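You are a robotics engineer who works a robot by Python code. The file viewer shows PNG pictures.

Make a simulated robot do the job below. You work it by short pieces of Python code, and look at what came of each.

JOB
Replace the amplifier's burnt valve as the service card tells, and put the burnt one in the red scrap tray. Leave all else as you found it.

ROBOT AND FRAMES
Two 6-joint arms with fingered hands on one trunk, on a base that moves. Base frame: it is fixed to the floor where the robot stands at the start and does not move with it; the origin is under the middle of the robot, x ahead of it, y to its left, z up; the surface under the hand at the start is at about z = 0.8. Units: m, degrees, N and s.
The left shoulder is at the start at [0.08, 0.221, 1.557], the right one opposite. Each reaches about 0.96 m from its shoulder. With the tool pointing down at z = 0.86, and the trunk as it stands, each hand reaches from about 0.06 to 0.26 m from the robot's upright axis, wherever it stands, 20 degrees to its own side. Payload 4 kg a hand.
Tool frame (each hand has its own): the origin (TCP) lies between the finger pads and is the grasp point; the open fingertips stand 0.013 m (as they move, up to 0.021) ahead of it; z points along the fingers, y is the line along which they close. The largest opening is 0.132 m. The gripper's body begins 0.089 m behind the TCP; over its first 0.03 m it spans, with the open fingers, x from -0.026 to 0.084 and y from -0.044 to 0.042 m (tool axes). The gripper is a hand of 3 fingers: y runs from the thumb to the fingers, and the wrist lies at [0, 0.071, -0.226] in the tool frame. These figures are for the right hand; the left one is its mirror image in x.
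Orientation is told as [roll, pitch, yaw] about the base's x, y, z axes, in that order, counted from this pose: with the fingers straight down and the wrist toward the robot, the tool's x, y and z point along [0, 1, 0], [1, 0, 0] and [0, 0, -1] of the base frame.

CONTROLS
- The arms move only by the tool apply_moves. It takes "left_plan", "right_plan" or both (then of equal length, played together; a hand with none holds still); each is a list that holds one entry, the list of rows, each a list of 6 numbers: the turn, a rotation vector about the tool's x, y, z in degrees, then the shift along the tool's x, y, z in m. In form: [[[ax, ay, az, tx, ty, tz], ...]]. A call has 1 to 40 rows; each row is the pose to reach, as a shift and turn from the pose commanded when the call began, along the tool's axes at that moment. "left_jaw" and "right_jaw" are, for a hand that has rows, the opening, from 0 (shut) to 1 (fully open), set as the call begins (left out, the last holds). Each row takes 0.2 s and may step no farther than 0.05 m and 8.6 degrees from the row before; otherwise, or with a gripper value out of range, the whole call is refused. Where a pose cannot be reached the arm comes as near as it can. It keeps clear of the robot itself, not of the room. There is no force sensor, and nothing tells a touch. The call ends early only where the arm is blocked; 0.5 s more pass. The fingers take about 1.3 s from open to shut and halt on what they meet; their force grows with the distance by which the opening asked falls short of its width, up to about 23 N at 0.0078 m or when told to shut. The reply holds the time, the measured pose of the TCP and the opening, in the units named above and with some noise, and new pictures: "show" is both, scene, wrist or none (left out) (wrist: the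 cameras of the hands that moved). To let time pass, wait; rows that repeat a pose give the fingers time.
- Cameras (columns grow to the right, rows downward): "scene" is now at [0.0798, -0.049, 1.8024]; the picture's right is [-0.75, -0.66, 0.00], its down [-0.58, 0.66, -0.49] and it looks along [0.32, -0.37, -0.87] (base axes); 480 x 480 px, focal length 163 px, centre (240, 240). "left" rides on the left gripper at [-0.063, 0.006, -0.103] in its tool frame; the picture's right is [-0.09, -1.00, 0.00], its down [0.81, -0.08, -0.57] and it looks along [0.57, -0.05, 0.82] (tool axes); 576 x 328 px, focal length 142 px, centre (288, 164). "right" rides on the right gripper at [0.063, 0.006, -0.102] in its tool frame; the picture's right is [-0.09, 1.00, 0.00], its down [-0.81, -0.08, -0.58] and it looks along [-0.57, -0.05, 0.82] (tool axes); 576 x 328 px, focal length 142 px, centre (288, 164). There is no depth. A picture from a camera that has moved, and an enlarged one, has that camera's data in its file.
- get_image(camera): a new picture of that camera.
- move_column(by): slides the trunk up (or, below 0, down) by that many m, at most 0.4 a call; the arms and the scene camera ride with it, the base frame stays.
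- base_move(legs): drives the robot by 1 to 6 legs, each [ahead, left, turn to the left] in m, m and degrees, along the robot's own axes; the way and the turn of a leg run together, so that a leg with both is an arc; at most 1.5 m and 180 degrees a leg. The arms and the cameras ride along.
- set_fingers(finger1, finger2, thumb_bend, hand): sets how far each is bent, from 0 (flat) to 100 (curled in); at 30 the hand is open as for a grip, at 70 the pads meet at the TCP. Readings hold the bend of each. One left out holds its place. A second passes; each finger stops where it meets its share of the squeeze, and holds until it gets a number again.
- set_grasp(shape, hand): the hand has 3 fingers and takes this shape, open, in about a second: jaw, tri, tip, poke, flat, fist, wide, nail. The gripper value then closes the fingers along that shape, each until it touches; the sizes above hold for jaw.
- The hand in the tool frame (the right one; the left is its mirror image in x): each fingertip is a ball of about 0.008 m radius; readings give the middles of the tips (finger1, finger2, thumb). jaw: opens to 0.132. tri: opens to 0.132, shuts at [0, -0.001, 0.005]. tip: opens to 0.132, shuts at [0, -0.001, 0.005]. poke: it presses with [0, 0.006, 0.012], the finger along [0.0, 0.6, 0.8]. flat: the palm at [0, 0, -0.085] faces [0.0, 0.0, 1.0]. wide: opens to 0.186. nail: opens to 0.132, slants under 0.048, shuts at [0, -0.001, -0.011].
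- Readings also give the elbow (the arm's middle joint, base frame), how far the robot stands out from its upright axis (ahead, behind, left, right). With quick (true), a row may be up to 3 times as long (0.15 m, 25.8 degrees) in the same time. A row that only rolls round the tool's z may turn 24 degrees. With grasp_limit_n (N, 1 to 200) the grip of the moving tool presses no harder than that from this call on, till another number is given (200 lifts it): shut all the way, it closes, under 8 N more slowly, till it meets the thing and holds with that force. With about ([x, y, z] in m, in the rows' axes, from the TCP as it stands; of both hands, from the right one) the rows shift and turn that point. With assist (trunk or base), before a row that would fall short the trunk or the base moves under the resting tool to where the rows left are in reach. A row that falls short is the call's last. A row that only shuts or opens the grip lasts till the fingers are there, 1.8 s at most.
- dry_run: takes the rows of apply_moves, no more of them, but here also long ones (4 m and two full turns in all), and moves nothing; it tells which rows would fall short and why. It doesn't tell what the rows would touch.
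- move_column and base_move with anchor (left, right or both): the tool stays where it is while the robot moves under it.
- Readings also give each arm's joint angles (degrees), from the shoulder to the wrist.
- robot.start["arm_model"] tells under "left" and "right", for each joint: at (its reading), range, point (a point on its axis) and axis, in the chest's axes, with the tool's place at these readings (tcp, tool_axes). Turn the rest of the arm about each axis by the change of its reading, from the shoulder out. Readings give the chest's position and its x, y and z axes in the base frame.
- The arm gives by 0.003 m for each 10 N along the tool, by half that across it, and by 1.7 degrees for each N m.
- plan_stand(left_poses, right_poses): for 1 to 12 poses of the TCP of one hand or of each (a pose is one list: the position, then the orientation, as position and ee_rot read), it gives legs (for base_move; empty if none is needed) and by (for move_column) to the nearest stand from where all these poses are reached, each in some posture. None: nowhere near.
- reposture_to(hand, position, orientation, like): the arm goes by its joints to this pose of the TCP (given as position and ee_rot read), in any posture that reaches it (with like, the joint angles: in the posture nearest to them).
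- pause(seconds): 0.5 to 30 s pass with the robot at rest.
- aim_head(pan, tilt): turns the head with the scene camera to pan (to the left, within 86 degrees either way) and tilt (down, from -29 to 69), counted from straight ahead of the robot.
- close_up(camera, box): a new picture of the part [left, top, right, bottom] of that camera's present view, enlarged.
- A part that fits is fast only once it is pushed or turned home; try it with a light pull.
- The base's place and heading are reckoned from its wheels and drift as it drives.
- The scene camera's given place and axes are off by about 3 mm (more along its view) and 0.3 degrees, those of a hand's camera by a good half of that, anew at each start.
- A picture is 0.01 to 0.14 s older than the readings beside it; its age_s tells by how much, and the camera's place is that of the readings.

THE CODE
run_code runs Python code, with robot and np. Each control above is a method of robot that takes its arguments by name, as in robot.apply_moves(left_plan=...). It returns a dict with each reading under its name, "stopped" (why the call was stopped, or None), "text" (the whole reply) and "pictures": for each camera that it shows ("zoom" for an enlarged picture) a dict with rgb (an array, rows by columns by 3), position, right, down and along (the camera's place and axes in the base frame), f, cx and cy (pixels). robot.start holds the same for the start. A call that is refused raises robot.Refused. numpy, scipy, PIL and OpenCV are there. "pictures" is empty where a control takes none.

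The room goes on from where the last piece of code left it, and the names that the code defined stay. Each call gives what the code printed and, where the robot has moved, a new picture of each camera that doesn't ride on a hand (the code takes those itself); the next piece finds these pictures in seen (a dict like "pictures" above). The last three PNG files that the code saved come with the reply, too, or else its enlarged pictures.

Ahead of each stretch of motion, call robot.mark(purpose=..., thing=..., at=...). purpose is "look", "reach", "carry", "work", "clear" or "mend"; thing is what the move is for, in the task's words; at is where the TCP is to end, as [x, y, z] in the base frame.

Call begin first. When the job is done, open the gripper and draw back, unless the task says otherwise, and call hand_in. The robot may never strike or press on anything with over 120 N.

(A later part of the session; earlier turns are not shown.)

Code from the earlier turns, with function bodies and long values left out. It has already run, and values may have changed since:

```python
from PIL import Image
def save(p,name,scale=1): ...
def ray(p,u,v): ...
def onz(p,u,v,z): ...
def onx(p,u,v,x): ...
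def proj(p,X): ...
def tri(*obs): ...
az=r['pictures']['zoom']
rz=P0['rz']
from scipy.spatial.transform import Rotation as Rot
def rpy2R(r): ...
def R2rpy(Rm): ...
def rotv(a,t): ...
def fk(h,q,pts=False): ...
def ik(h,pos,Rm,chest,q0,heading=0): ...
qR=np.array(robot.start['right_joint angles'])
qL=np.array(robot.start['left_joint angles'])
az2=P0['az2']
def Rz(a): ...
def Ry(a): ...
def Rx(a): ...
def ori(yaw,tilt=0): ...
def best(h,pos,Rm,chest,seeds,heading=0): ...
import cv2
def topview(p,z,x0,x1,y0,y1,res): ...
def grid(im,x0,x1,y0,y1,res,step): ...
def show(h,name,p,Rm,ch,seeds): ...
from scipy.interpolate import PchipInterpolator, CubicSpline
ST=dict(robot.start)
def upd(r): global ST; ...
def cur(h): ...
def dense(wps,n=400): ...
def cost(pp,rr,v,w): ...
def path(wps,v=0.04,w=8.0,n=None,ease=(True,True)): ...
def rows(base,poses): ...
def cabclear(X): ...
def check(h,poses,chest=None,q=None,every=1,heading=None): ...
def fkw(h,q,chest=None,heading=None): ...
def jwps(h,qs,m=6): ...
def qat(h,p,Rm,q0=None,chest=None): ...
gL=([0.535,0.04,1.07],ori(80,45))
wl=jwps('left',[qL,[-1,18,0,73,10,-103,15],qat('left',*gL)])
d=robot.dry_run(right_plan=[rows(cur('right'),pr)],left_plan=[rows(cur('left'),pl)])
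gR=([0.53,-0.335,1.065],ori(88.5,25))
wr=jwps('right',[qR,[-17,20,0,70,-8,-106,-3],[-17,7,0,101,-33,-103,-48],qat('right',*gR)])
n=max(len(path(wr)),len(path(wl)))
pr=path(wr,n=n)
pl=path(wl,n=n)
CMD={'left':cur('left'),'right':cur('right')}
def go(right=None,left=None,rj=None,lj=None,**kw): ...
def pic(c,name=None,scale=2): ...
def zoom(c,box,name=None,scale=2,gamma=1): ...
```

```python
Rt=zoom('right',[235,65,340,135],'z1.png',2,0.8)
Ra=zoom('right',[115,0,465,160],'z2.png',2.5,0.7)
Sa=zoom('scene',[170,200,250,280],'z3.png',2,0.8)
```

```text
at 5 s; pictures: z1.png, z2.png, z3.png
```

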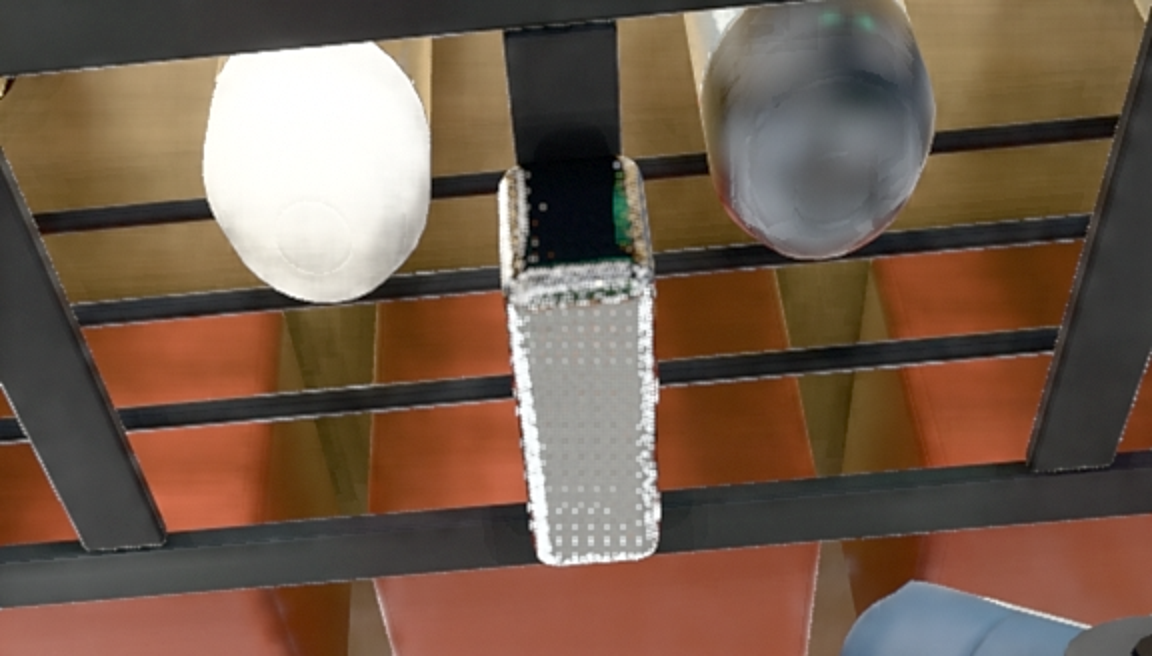

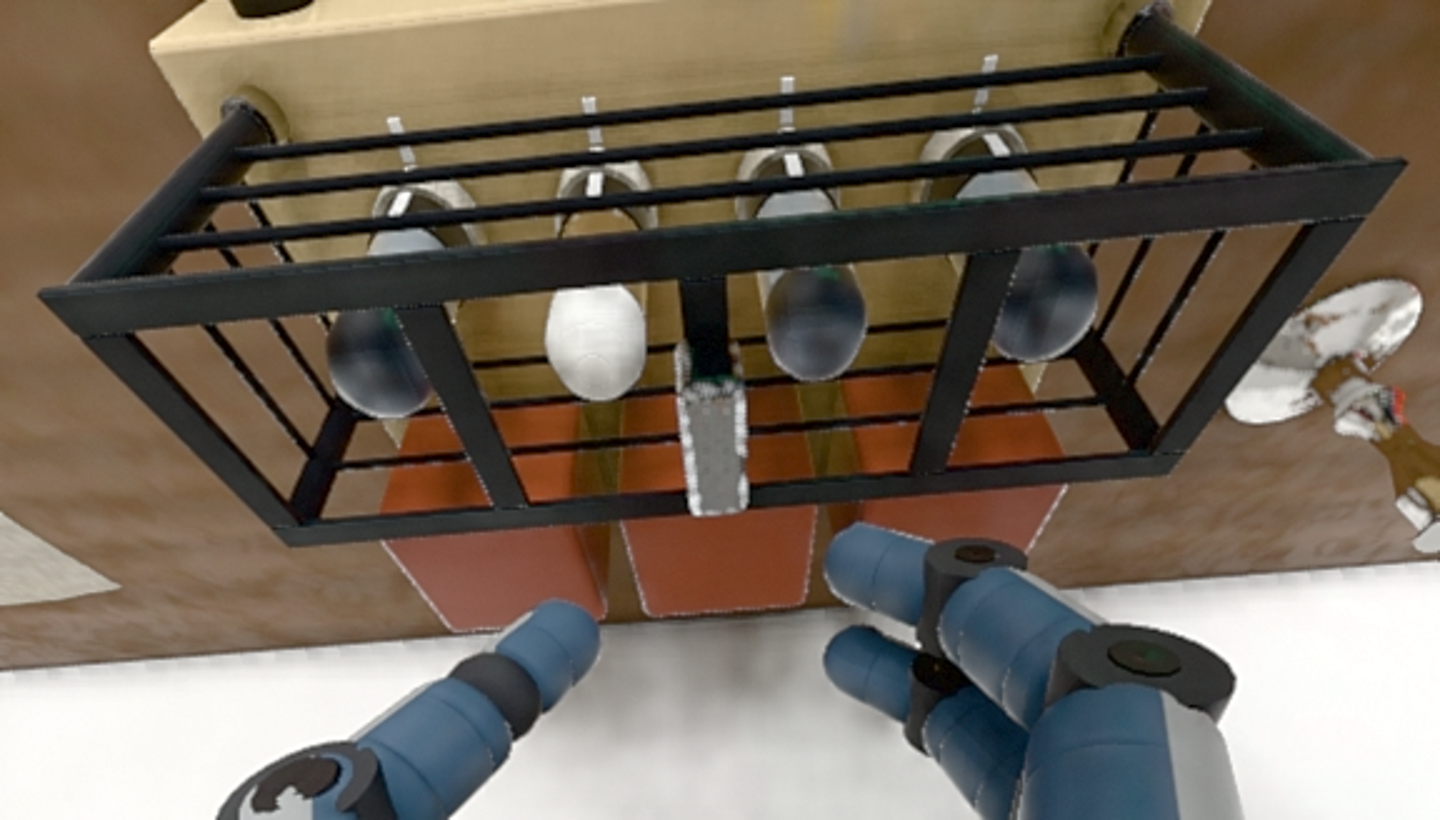

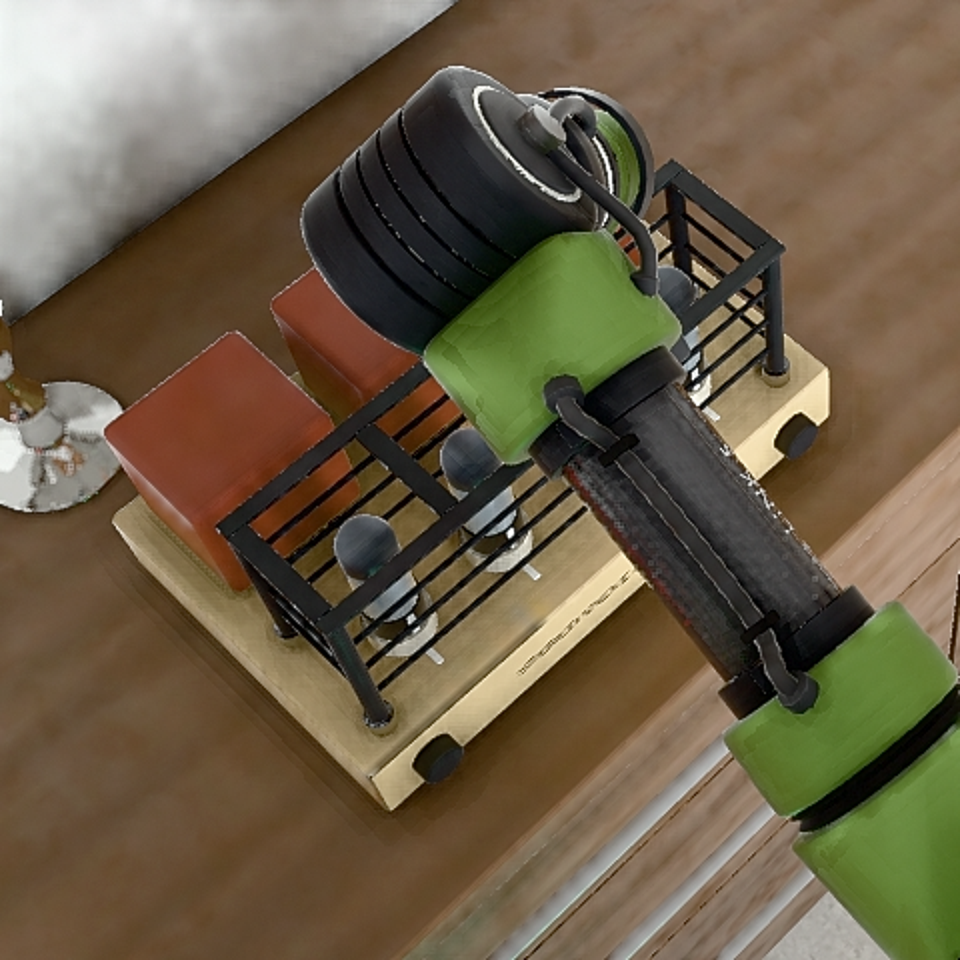

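```python
np.set_printoptions(precision=4)
k=2.5
print('cage FR',tri((Ra,37/k,293/k),(Sa,787/2,247/2)))
print('cage RR',tri((Ra,290/k,546/k),(Sa,672/2,160/2)))
print('cage RL',tri((Ra,1168/k,473/k),(Sa,216/2,527/2),(rz,587/2,530/2)))
print('cage FL',tri((Ra,1408/k,160/k),(Sa,325/2,633/2)))
print('mark1',tri((Ra,991/k,56/k),(Sa,440/2,662/2),(rz,424/2,276/2)))
print('mark2',tri((Ra,787/k,77/k),(Sa,537/2,577/2)))
print('mark4',tri((Ra,393/k,118/k),(Sa,717/2,418/2)))
print('amp FR',tri((Ra,152/k,48/k),(Sa,829/2,369/2)))
print('tab near',tri((Rt,582/2,287/2),(az2,310/2,455/2)),'far',tri((Rt,598/2,558/2),(az2,219/2,382/2)))
print('burnt top',tri((Rt,315/2,238/2),(az2,378/2,437/2)))
print('tr top',tri((Ra,1066/k,484/k),(Sa,105/2,432/2)),tri((Ra,648/k,617/k),(az,335/2,268/2)))
for z in [0.975,0.98]:
    c=[onz(Ra,u/k,v/k,z) for u,v in [(37,293),(290,546),(1168,473),(1408,160)]];print(np.array(c),np.mean(c,0))
    print('tab foot',onz(Rt,570/2,160/2,z))
```

```text
cage FR (array([ 0.4877, -0.4814,  0.9831]), [0.002, 0.002])
cage RR (array([ 0.5743, -0.487 ,  0.9791]), [0.0013, 0.0013])
cage RL (array([ 0.5808, -0.1826,  0.9857]), [0.0011, 0.0014, 0.0003])
cage FL (array([ 0.4991, -0.1799,  0.9869]), [0.0023, 0.0023])
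mark1 (array([ 0.5061, -0.2273,  0.8629]), [0.0011, 0.0024, 0.0017])
mark2 (array([ 0.502 , -0.2954,  0.8685]), [0.0014, 0.0014])
mark4 (array([ 0.4908, -0.422 ,  0.8861]), [0.001, 0.001])
amp FR (array([ 0.4728, -0.4944,  0.8661]), [0.0023, 0.0023])
tab near (array([ 0.515 , -0.3299,  1.0111]), [0.0021, 0.0021]) far (array([ 0.5544, -0.3318,  1.0067]), [0.001, 0.001])
burnt top (array([ 0.5326, -0.3644,  0.9647]), [0.0002, 0.0002])
tr top (array([ 0.6601, -0.1785,  0.9435]), [0.028, 0.028]) (array([ 0.6905, -0.3809,  0.9408]), [0.0009, 0.0009])
[[ 0.4886 -0.4882  0.975 ]
 [ 0.5768 -0.4917  0.975 ]
 [ 0.5901 -0.1726  0.975 ]
 [ 0.502  -0.1691  0.975 ]] [ 0.5394 -0.3304  0.975 ]
tab foot [ 0.5207 -0.3296  0.975 ]
[[ 0.4867 -0.4831  0.98  ]
 [ 0.5721 -0.4865  0.98  ]
 [ 0.585  -0.1775  0.98  ]
 [ 0.4997 -0.1741  0.98  ]] [ 0.5359 -0.3303  0.98  ]
tab foot [ 0.5178 -0.3296  0.98  ]
at 5 s; pictures: none, as the robot has not moved
```

```python
def overlay(p,pts,name,scale=2,gamma=0.8,circles=None,lines=None):
    im=(255*(np.asarray(p['rgb'])/255.)**gamma).astype(np.uint8)
    im=cv2.resize(im,None,fx=scale,fy=scale,interpolation=cv2.INTER_CUBIC)
    f=lambda X:tuple(int(round(a*16)) for a in (proj(p,X)*scale-0.5))
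    for X in pts: cv2.circle(im,f(X),48,(255,0,0),-1,cv2.LINE_AA,4)
    for ln in (lines or []):
        for a,b in zip(ln[:-1],ln[1:]): cv2.line(im,f(a),f(b),(0,255,0),1,cv2.LINE_AA,4)
    Image.fromarray(im).save(name)
def sphere_outline(p,C,r,n=40):
    o=np.array(p['position']);d=np.array(C)-o;D=np.linalg.norm(d);d/=D
    a=np.cross(d,[0.3,0.5,0.8]);a/=np.linalg.norm(a);b=np.cross(d,a)
    c=o+d*(D-r*r/D);rr=r*np.sqrt(1-r*r/D/D)
    return [c+rr*(np.cos(t)*a+np.sin(t)*b) for t in np.linspace(0,2*np.pi,n)]
def tips(h):
    p,Rm=cur(h);return [p+Rm@np.array(t) for t in ST[h+'_fingertips']]
print(ST['right_fingertips'],ST['left_fingertips'])
z=zoom('right',[220,110,380,200])
overlay(z,tips('right'),'z1.png',lines=[sphere_outline(z,t,0.008) for t in tips('right')])
z=zoom('left',[210,110,370,200])
overlay(z,tips('left'),'z2.png',lines=[sphere_outline(z,t,0.008) for t in tips('left')])
```

```text
[[0.0123, 0.0319, 0.0053], [-0.0126, 0.0318, 0.0047], [-0.0002, -0.032, 0.0039]] [[-0.0122, 0.0351, 0.0045], [0.012, 0.0343, 0.0047], [0.0007, -0.0367, 0.0039]]
at 5 s; pictures: z1.png, z2.png
```

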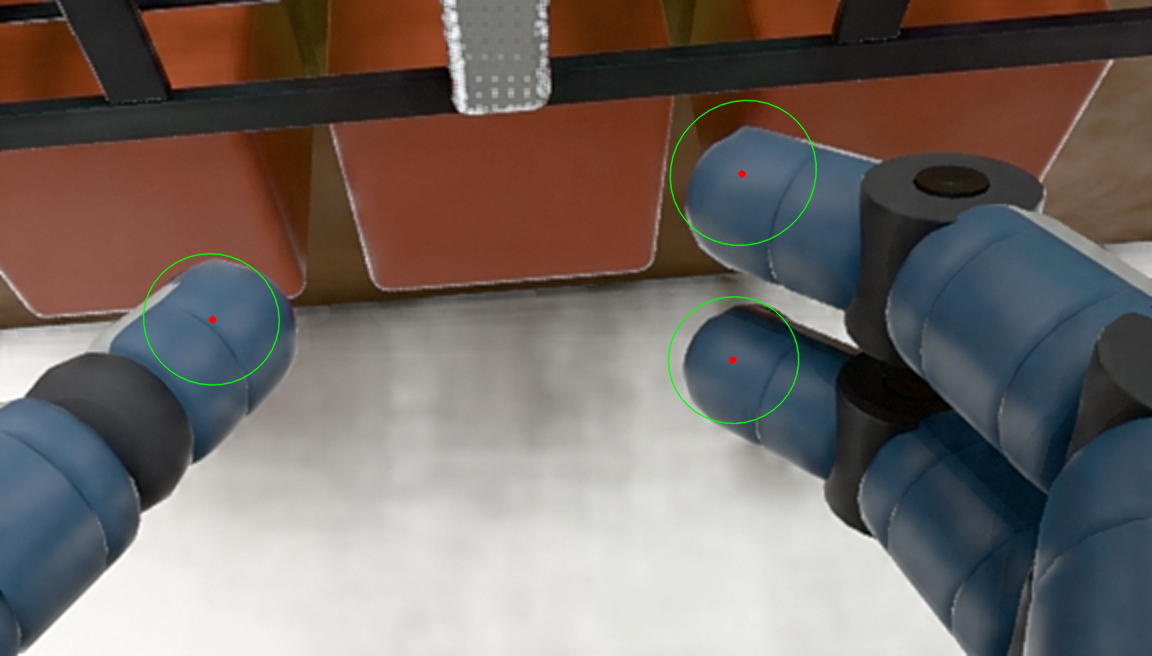

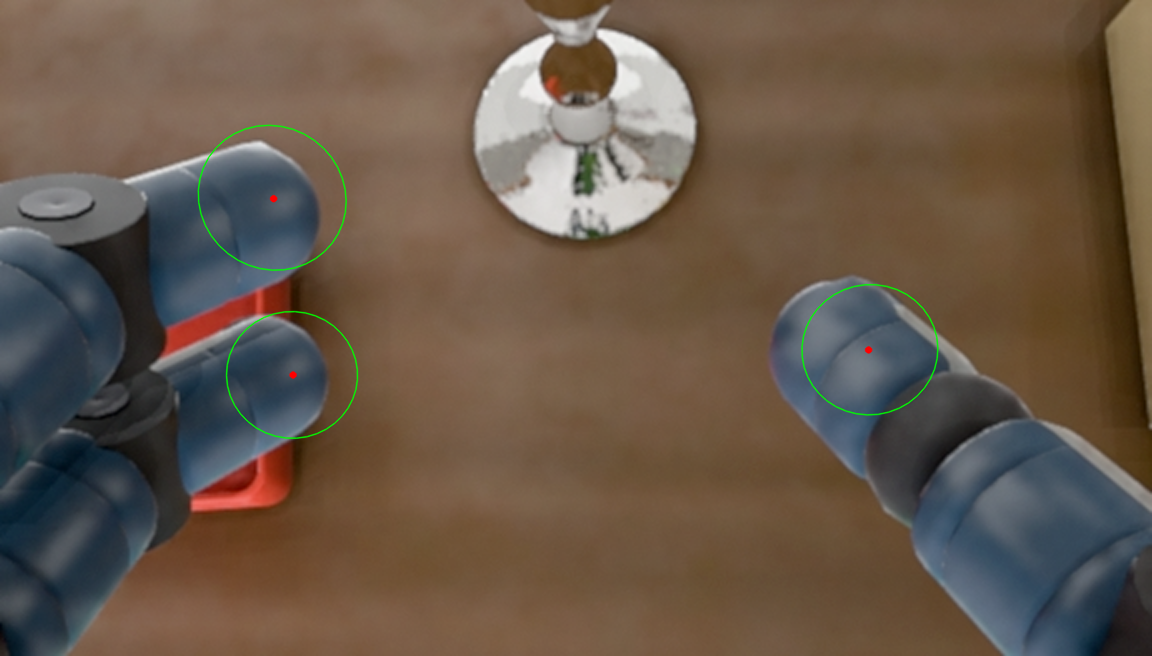

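```python
CAMOFF={'right':np.array([0.0005,-0.002,0]),'left':np.array([0,-0.0035,0])}
def fix(p,h):
    p=dict(p);p['position']=np.array(p['position'])+cur(h)[1]@CAMOFF[h];return p
Ra=fix(Ra,'right');Rt=fix(Rt,'right')
Rc=Rz(-2.45)@ori(90,25)
pc=np.array([0.5325,-0.3318,1.001])
robot.mark(purpose='reach',thing='cage',at=pc.tolist())
r=go(right=path([CMD['right'],(pc,Rc)],v=0.018))
z=fix(zoom('right',[220,110,380,200],'z1.png'),'right')
G0=fix(pic('right','z2.png'),'right')
```

```text
t 6.5 stopped None base [-0.0014, -0.0002, -0.2] chest [0.0016, -0.0, 1.5576]
  left [0.5323, 0.038, 1.0724] [-44.7, -7.3, 82.8] gap 0.0544 q [-20.7, -8.5, 0.0, 115.0, 28.6, -63.0, 81.3]
  right [0.5317, -0.3328, 1.0018] [-25.1, -0.3, 87.8] gap 0.0476 q [6.1, -3.5, 0.0, 104.5, -39.2, -76.8, -83.8]
   right off mm [-0.8 -1.   0.8] deg [ 0.3  -0.11  0.25]
at 7 s; pictures: scene, z1.png, z2.png
```

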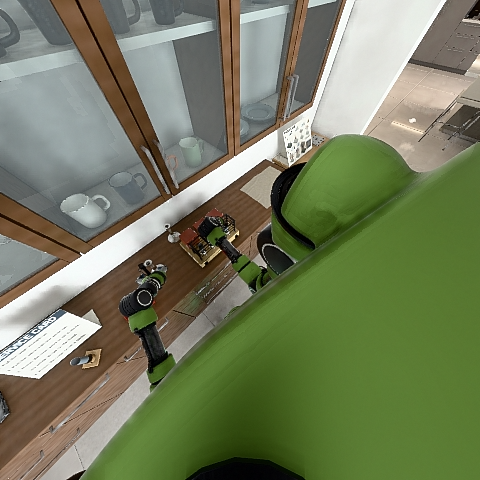

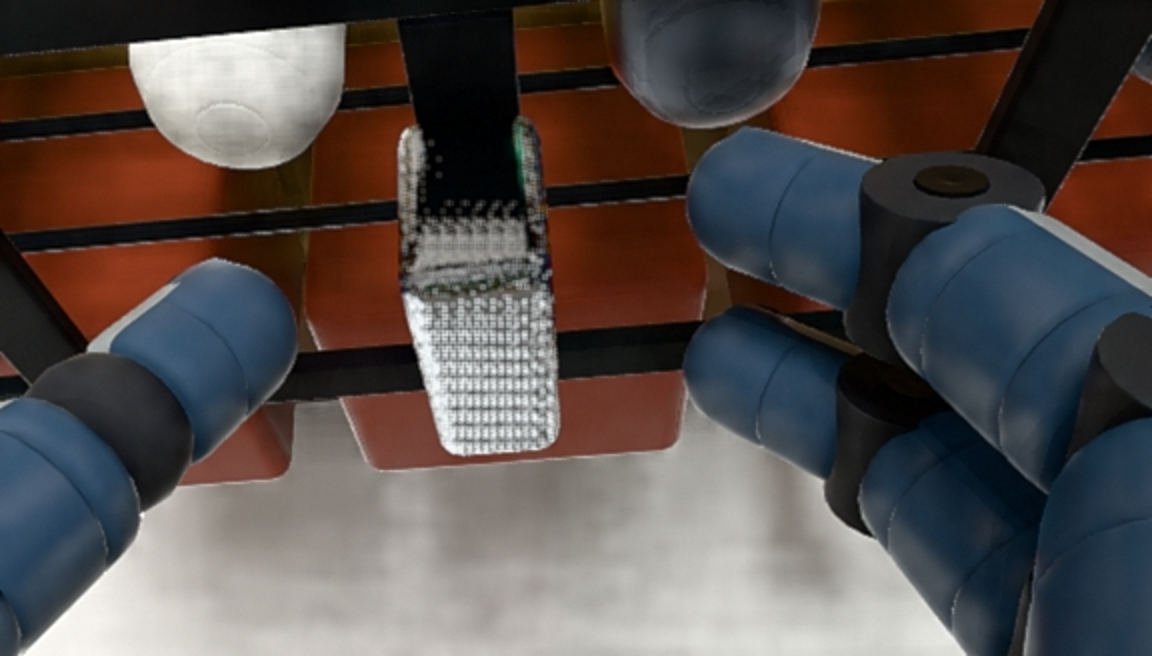

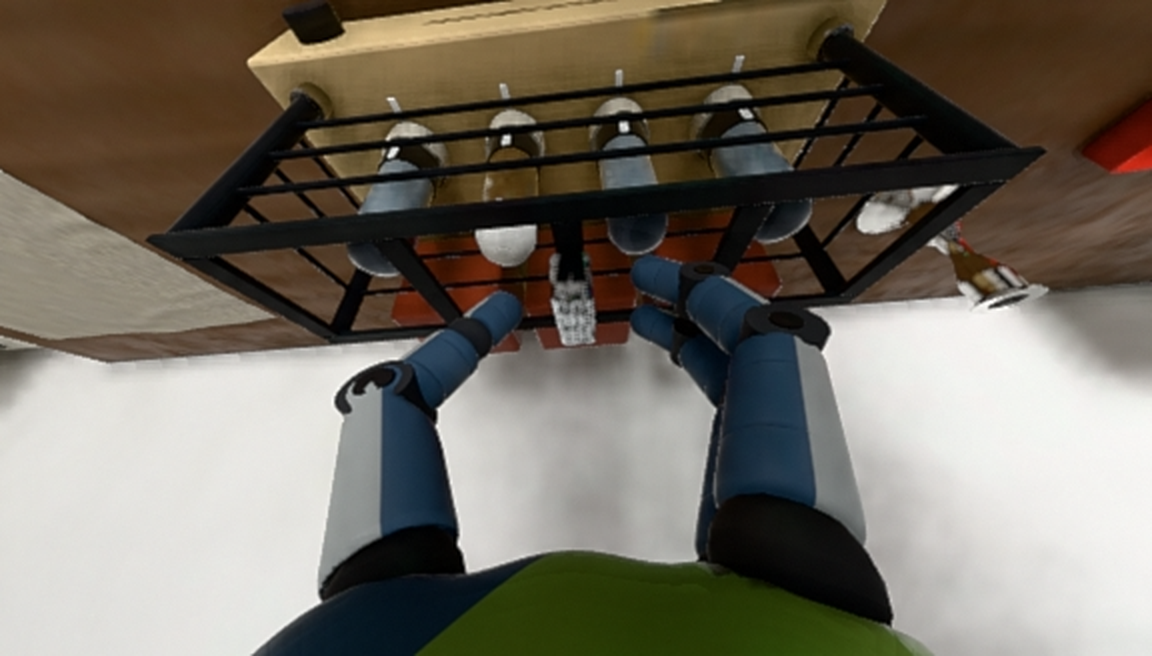

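```python
print('FR',tri((Ra,37/k,293/k),(G0,147/2,238/2)),'FL',tri((Ra,1408/k,160/k),(G0,1046/2,149/2)))
print('tab far',tri((Rt,598/2,563/2),(z,500/2,453/2)),'near',tri((Rt,582/2,290/2),(z,477/2,283/2)))
print('burnt top',tri((Rt,315/2,238/2),(z,232/2,126/2)))
print('marks',[tri((Ra,a/k,b/k),(G0,c/2,d/2)) for a,b,c,d in [(991,56,740,56),(787,77,619,70),(588,97,503,84),(393,118,391,98)]])
print(tips('right'))
```

```text
FR (array([ 0.4833, -0.4812,  0.9838]), [0.0014, 0.0014]) FL (array([ 0.4995, -0.1746,  0.9784]), [0.0004, 0.0004])
tab far (array([ 0.5533, -0.3345,  1.0066]), [0.0013, 0.0013]) near (array([ 0.5159, -0.3326,  1.0053]), [0.0013, 0.0013])
burnt top (array([ 0.5332, -0.3685,  0.9608]), [0.0017, 0.0017])
marks [(array([ 0.5137, -0.2179,  0.8301]), [0.0, 0.0]), (array([ 0.5118, -0.294 ,  0.8251]), [0.001, 0.001]), (array([ 0.4983, -0.366 ,  0.8599]), [0.0015, 0.0015]), (array([ 0.4933, -0.4303,  0.8681]), [0.0015, 0.0015])]
[array([ 0.524 , -0.3005,  0.9919]), array([ 0.5463, -0.3015,  1.0031]), array([ 0.5323, -0.3648,  0.9982])]
at 7 s; pictures: none, as the robot has not moved
```

```python
pc=np.array([0.5325,-0.3314,0.9965])
r=go(right=[(pc,Rc)])
r=go(right=[(pc,Rc)],rj=0.0)
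print(ST['right_fingertips'])
Gref=fix(pic('right','z2.png'),'right');GrefPose=cur('right');GrefCmd=CMD['right']
def refset():
    return {n:fix(zoom('right',b),'right') for n,b in REFBOX.items()}
REFBOX={'pr':[105,15,215,80],'pl':[370,0,480,62],'mid':[190,0,400,120],'all':[60,0,540,200]}
REF=refset()
save(REF['pr'],'z1.png',2);save(REF['pl'],'z3.png',2)
```

```text
t 7.3 stopped None base [-0.0014, -0.0002, -0.2] chest [0.0017, -0.0001, 1.5576]
  left [0.5324, 0.038, 1.0724] [-44.7, -7.3, 82.8] gap 0.0544 q [-20.7, -8.5, 0.0, 115.0, 28.6, -63.0, 81.3]
  right [0.5309, -0.3318, 0.9966] [-24.9, -0.4, 87.8] gap 0.0476 q [6.2, -3.6, 0.0, 103.8, -39.3, -76.2, -83.3]
   right off mm [-1.6 -0.4  0.1] deg [0.4  0.08 0.25]
t 9.9 stopped None base [-0.0014, -0.0002, -0.2] chest [0.0022, -0.0002, 1.5576]
  left [0.5325, 0.0379, 1.0724] [-44.5, -7.3, 83.0] gap 0.0544 q [-20.7, -8.6, 0.0, 115.1, 28.5, -63.0, 81.3]
  right [0.5304, -0.3323, 0.9971] [-25.0, -0.5, 87.9] gap 0.0147 q [6.2, -3.5, 0.0, 103.7, -39.2, -76.1, -83.3]
   right off mm [-2.1 -0.9  0.6] deg [ 0.5  -0.02  0.35]
[[0.0125, 0.0124, 0.0046], [-0.0126, 0.013, 0.0047], [0.0013, -0.0141, 0.0035]]
at 10 s; pictures: scene, z2.png, z1.png, z3.png
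```

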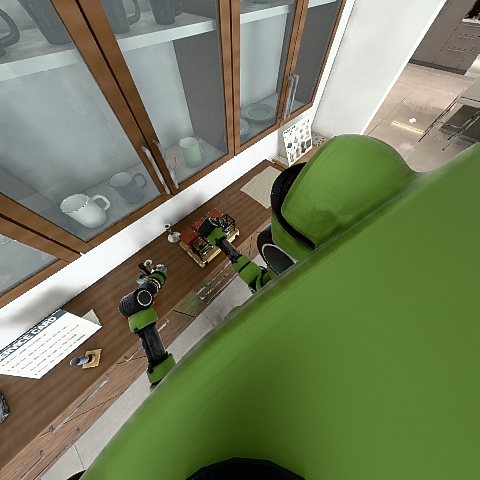

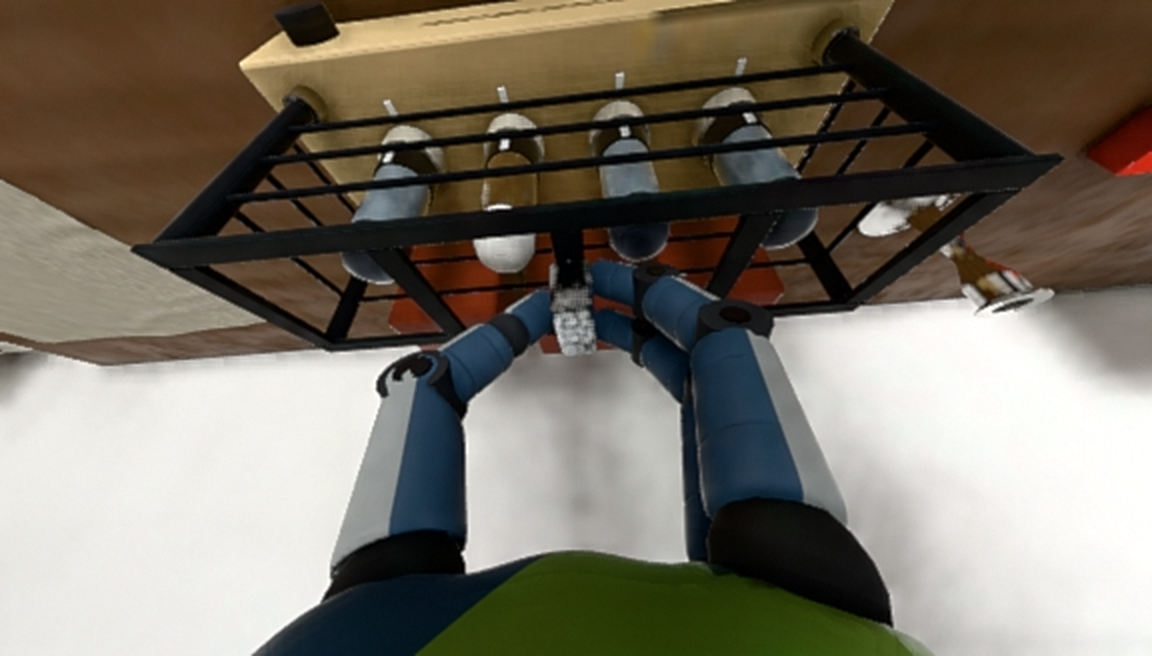

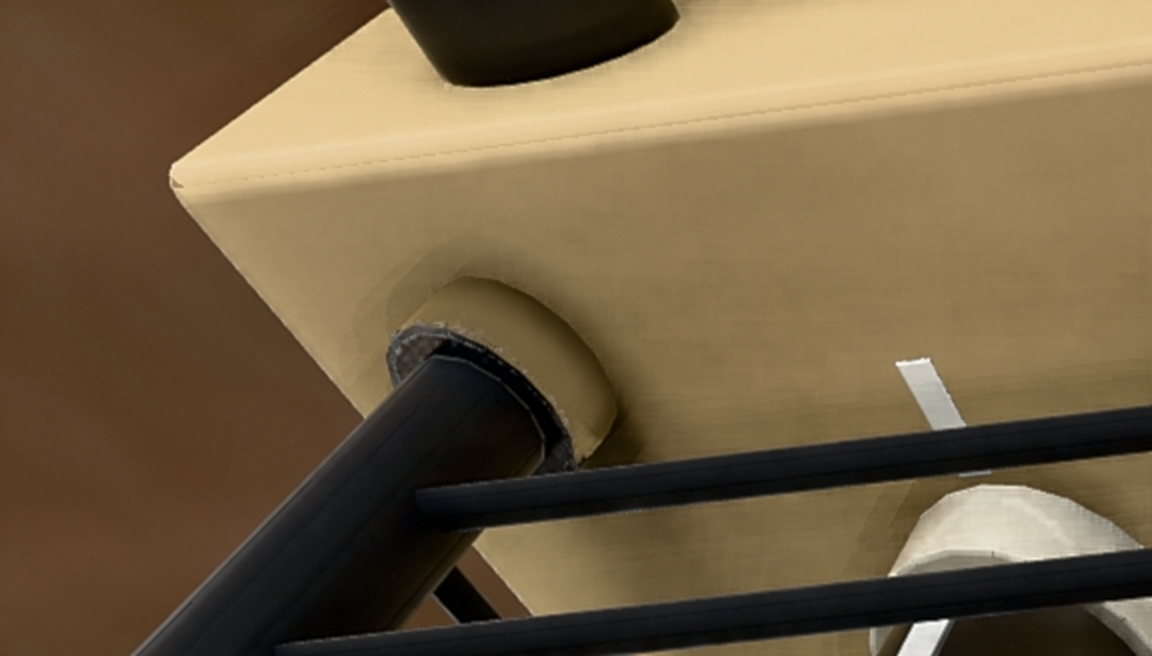

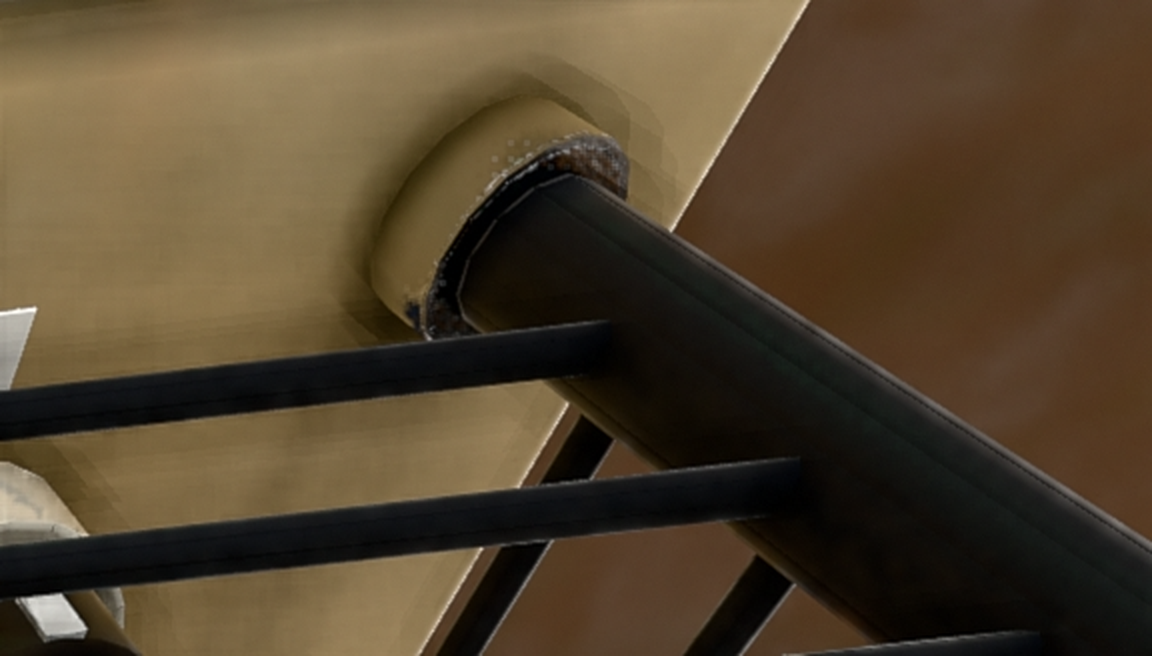

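```python
robot.mark(purpose='work',thing='cage',at=(pc+[0,0,0.03]).tolist())
r=go(right=[(pc+[0,0,h],Rc) for h in [0.002,0.005,0.008,0.012,0.016,0.021,0.026,0.03]])
print(ST['right_fingertips'])
G1=fix(pic('right','z2.png'),'right');G1Pose=cur('right')
REF1=refset()
save(REF1['pr'],'z1.png',2);save(REF1['pl'],'z3.png',2)
```

```text
t 11.9 stopped None base [-0.0014, -0.0002, -0.2] chest [0.0021, -0.0003, 1.5576]
  left [0.5325, 0.0378, 1.0723] [-44.5, -7.3, 83.0] gap 0.0544 q [-20.7, -8.6, 0.0, 115.0, 28.5, -63.0, 81.3]
  right [0.531, -0.3325, 1.0271] [-25.0, -0.5, 87.9] gap 0.0139 q [6.2, -3.1, 0.0, 108.2, -38.6, -80.0, -86.5]
   right off mm [-1.5 -1.1  0.6] deg [ 0.5  -0.02  0.35]
[[0.0125, 0.0124, 0.0046], [-0.0126, 0.013, 0.0047], [0.0013, -0.0141, 0.0035]]
at 12 s; pictures: scene, z2.png, z1.png, z3.png
```

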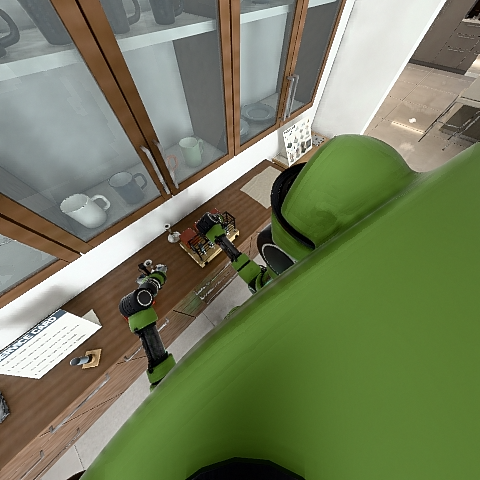

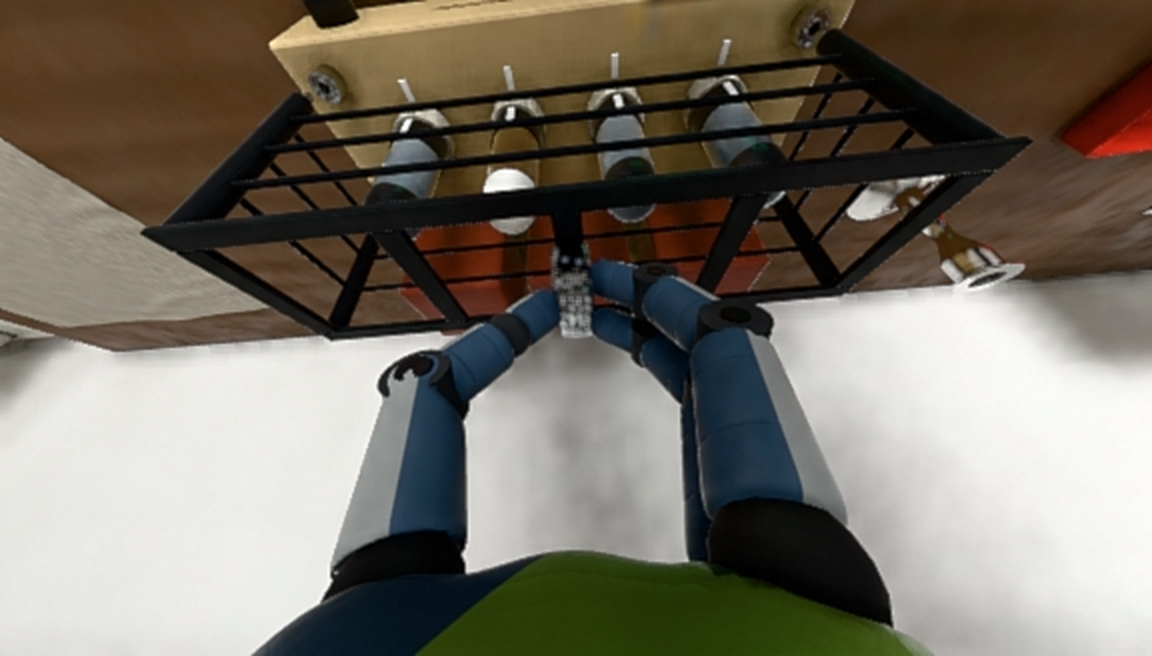

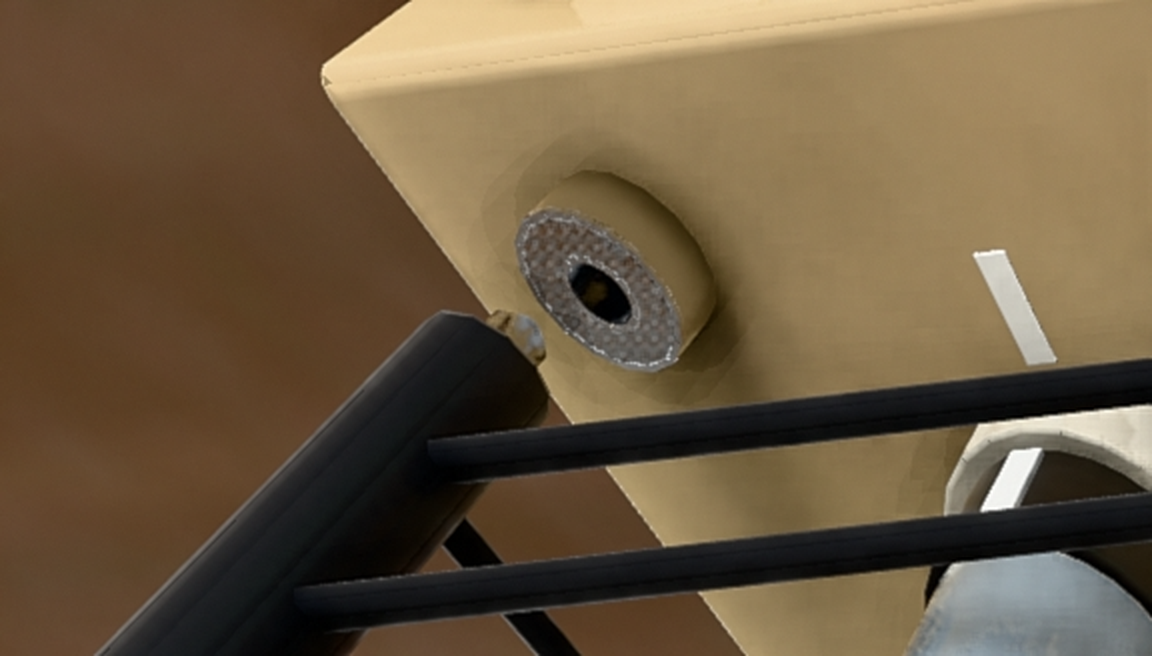

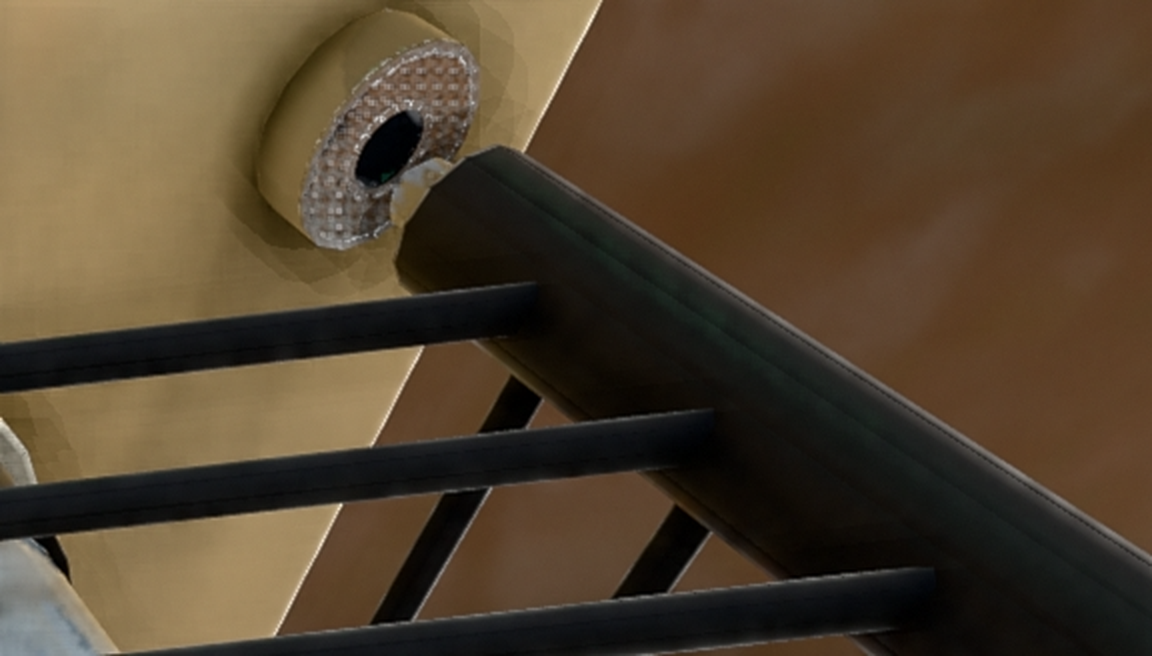

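```python
park=(np.array([0.44,-0.70,1.125]),Rz(-15)@ori(90,25))
pr=path([CMD['right'],(pc+[0,0,0.10],Rc),(pc+[-0.008,-0.004,0.13],Rc),(pc+[-0.05,-0.09,0.135],Rz(-4)@ori(90,25)),park],v=0.03,w=5)
check('right',pr,every=3)
robot.mark(purpose='carry',thing='cage',at=park[0].tolist())
r=go(right=pr)
G2=fix(pic('right','z2.png'),'right')
Sb=zoom('scene',[170,200,250,280],'z3.png',2,0.8)
Sv=zoom('scene',[200,225,235,260],'z1.png',2,0.8)
```

```text
0 [ 0.532 -0.331  1.04 ] [  5.  -2.   0. 108. -39. -82. -87.] err 0.000 marg 33 wrist [ 0.4402 -0.2567  1.2443] cab 0.083
3 [ 0.526 -0.334  1.124] [  6.   1.   0. 120. -38. -93. -96.] err 0.000 marg 22 wrist [ 0.4341 -0.2596  1.3285] cab 0.073
6 [ 0.485 -0.412  1.131] [  19.   -1.    0.  124.  -32.  -88. -106.] err 0.000 marg 23 wrist [ 0.395  -0.3346  1.3358] cab 0.124
9 [ 0.464 -0.499  1.131] [  33.    2.    0.  121.  -26.  -84. -113.] err 0.000 marg 26 wrist [ 0.378  -0.4165  1.3357] cab 0.164
12 [ 0.448 -0.587  1.13 ] [  43.    8.    0.  113.  -22.  -80. -118.] err 0.000 marg 34 wrist [ 0.3674 -0.4996  1.3344] cab 0.173
15 [ 0.44  -0.673  1.127] [  51.   16.    0.  101.  -19.  -75. -120.] err 0.000 marg 40 wrist [ 0.365  -0.5814  1.331 ] cab 0.173
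17 [ 0.44  -0.7    1.125] [  53.   19.    0.   97.  -19.  -73. -121.] err 0.000 marg 42 wrist [ 0.3662 -0.607   1.3293] cab 0.171
t 16.9 stopped None base [-0.0014, -0.0002, -0.2] chest [0.0036, -0.0023, 1.5566]
  left [0.5337, 0.0375, 1.072] [-44.5, -7.3, 83.0] gap 0.0544 q [-20.6, -8.6, 0.0, 115.1, 28.6, -63.1, 81.2]
  right [0.4391, -0.7007, 1.125] [-25.1, 0.1, 75.2] gap 0.0139 q [53.8, 18.4, 0.0, 98.1, -18.0, -73.7, -121.3]
   right off mm [-0.9 -0.7  0. ] deg [-0.12 -0.07  0.2 ]
at 17 s; pictures: scene, z2.png, z3.png, z1.png
```

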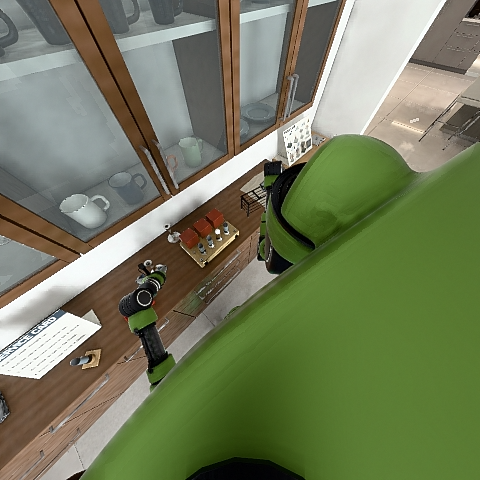

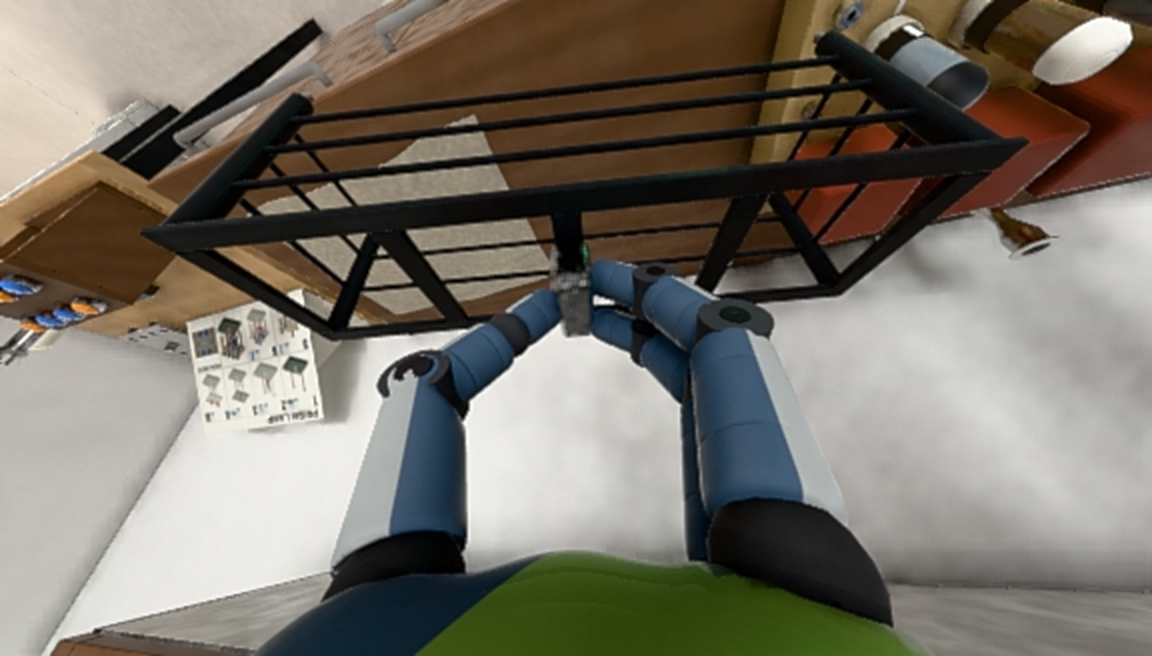

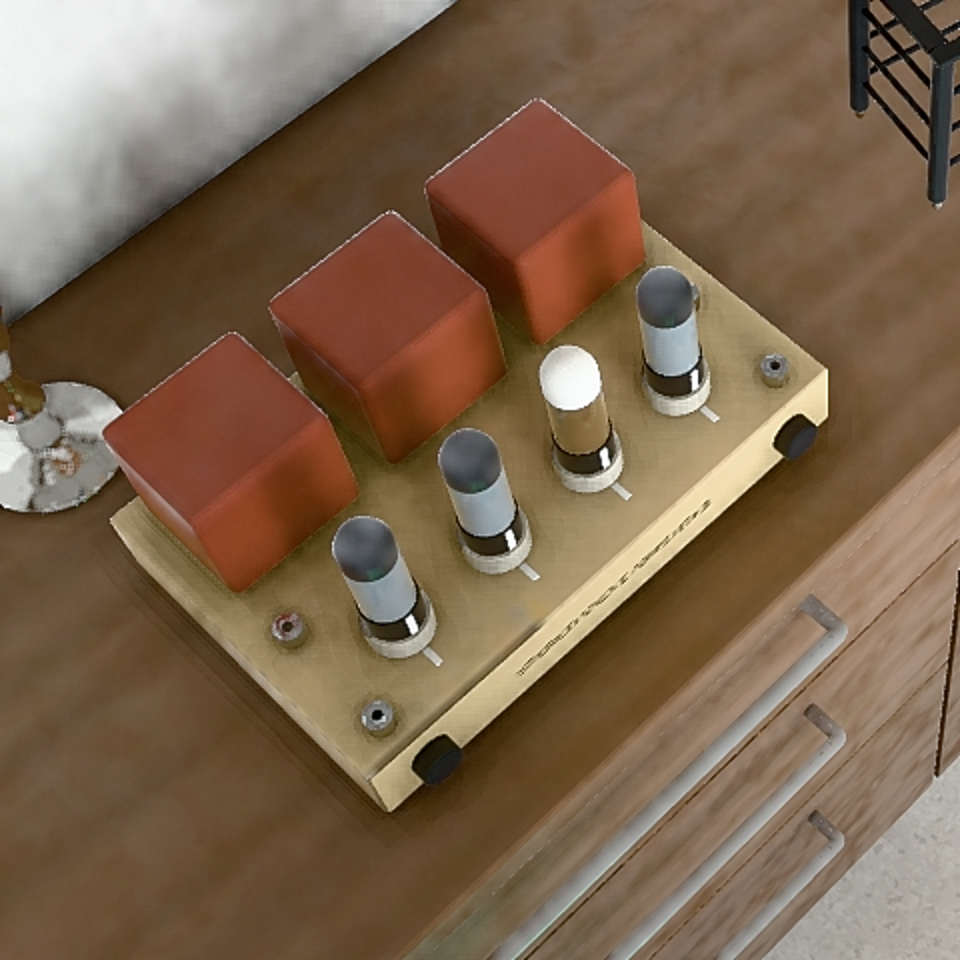

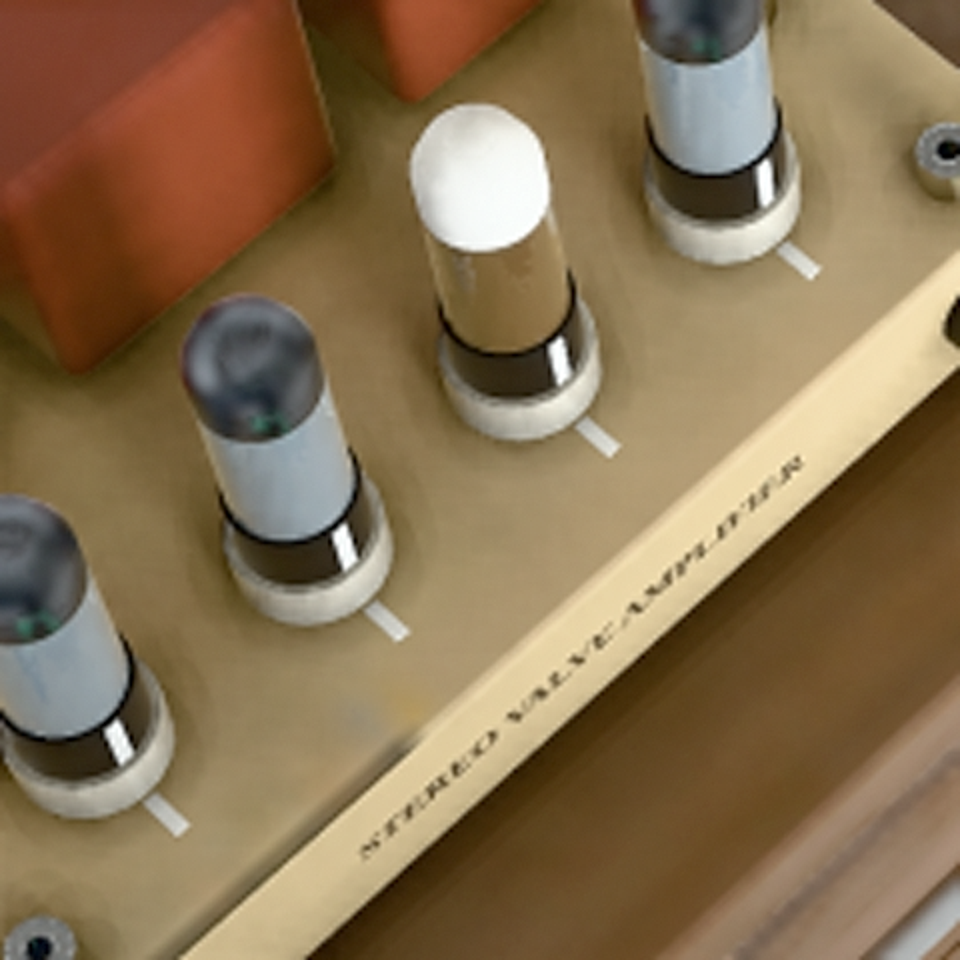

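```python
G2z=fix(zoom('right',[385,0,576,100],'z1.png',2,0.8),'right')
L2=fix(zoom('left',[350,60,576,210],'z2.png',2,0.8),'left')
Ssp=zoom('scene',[65,340,105,380],'z3.png',2,0.8)
```

```text
at 17 s; pictures: z1.png, z2.png, z3.png
```

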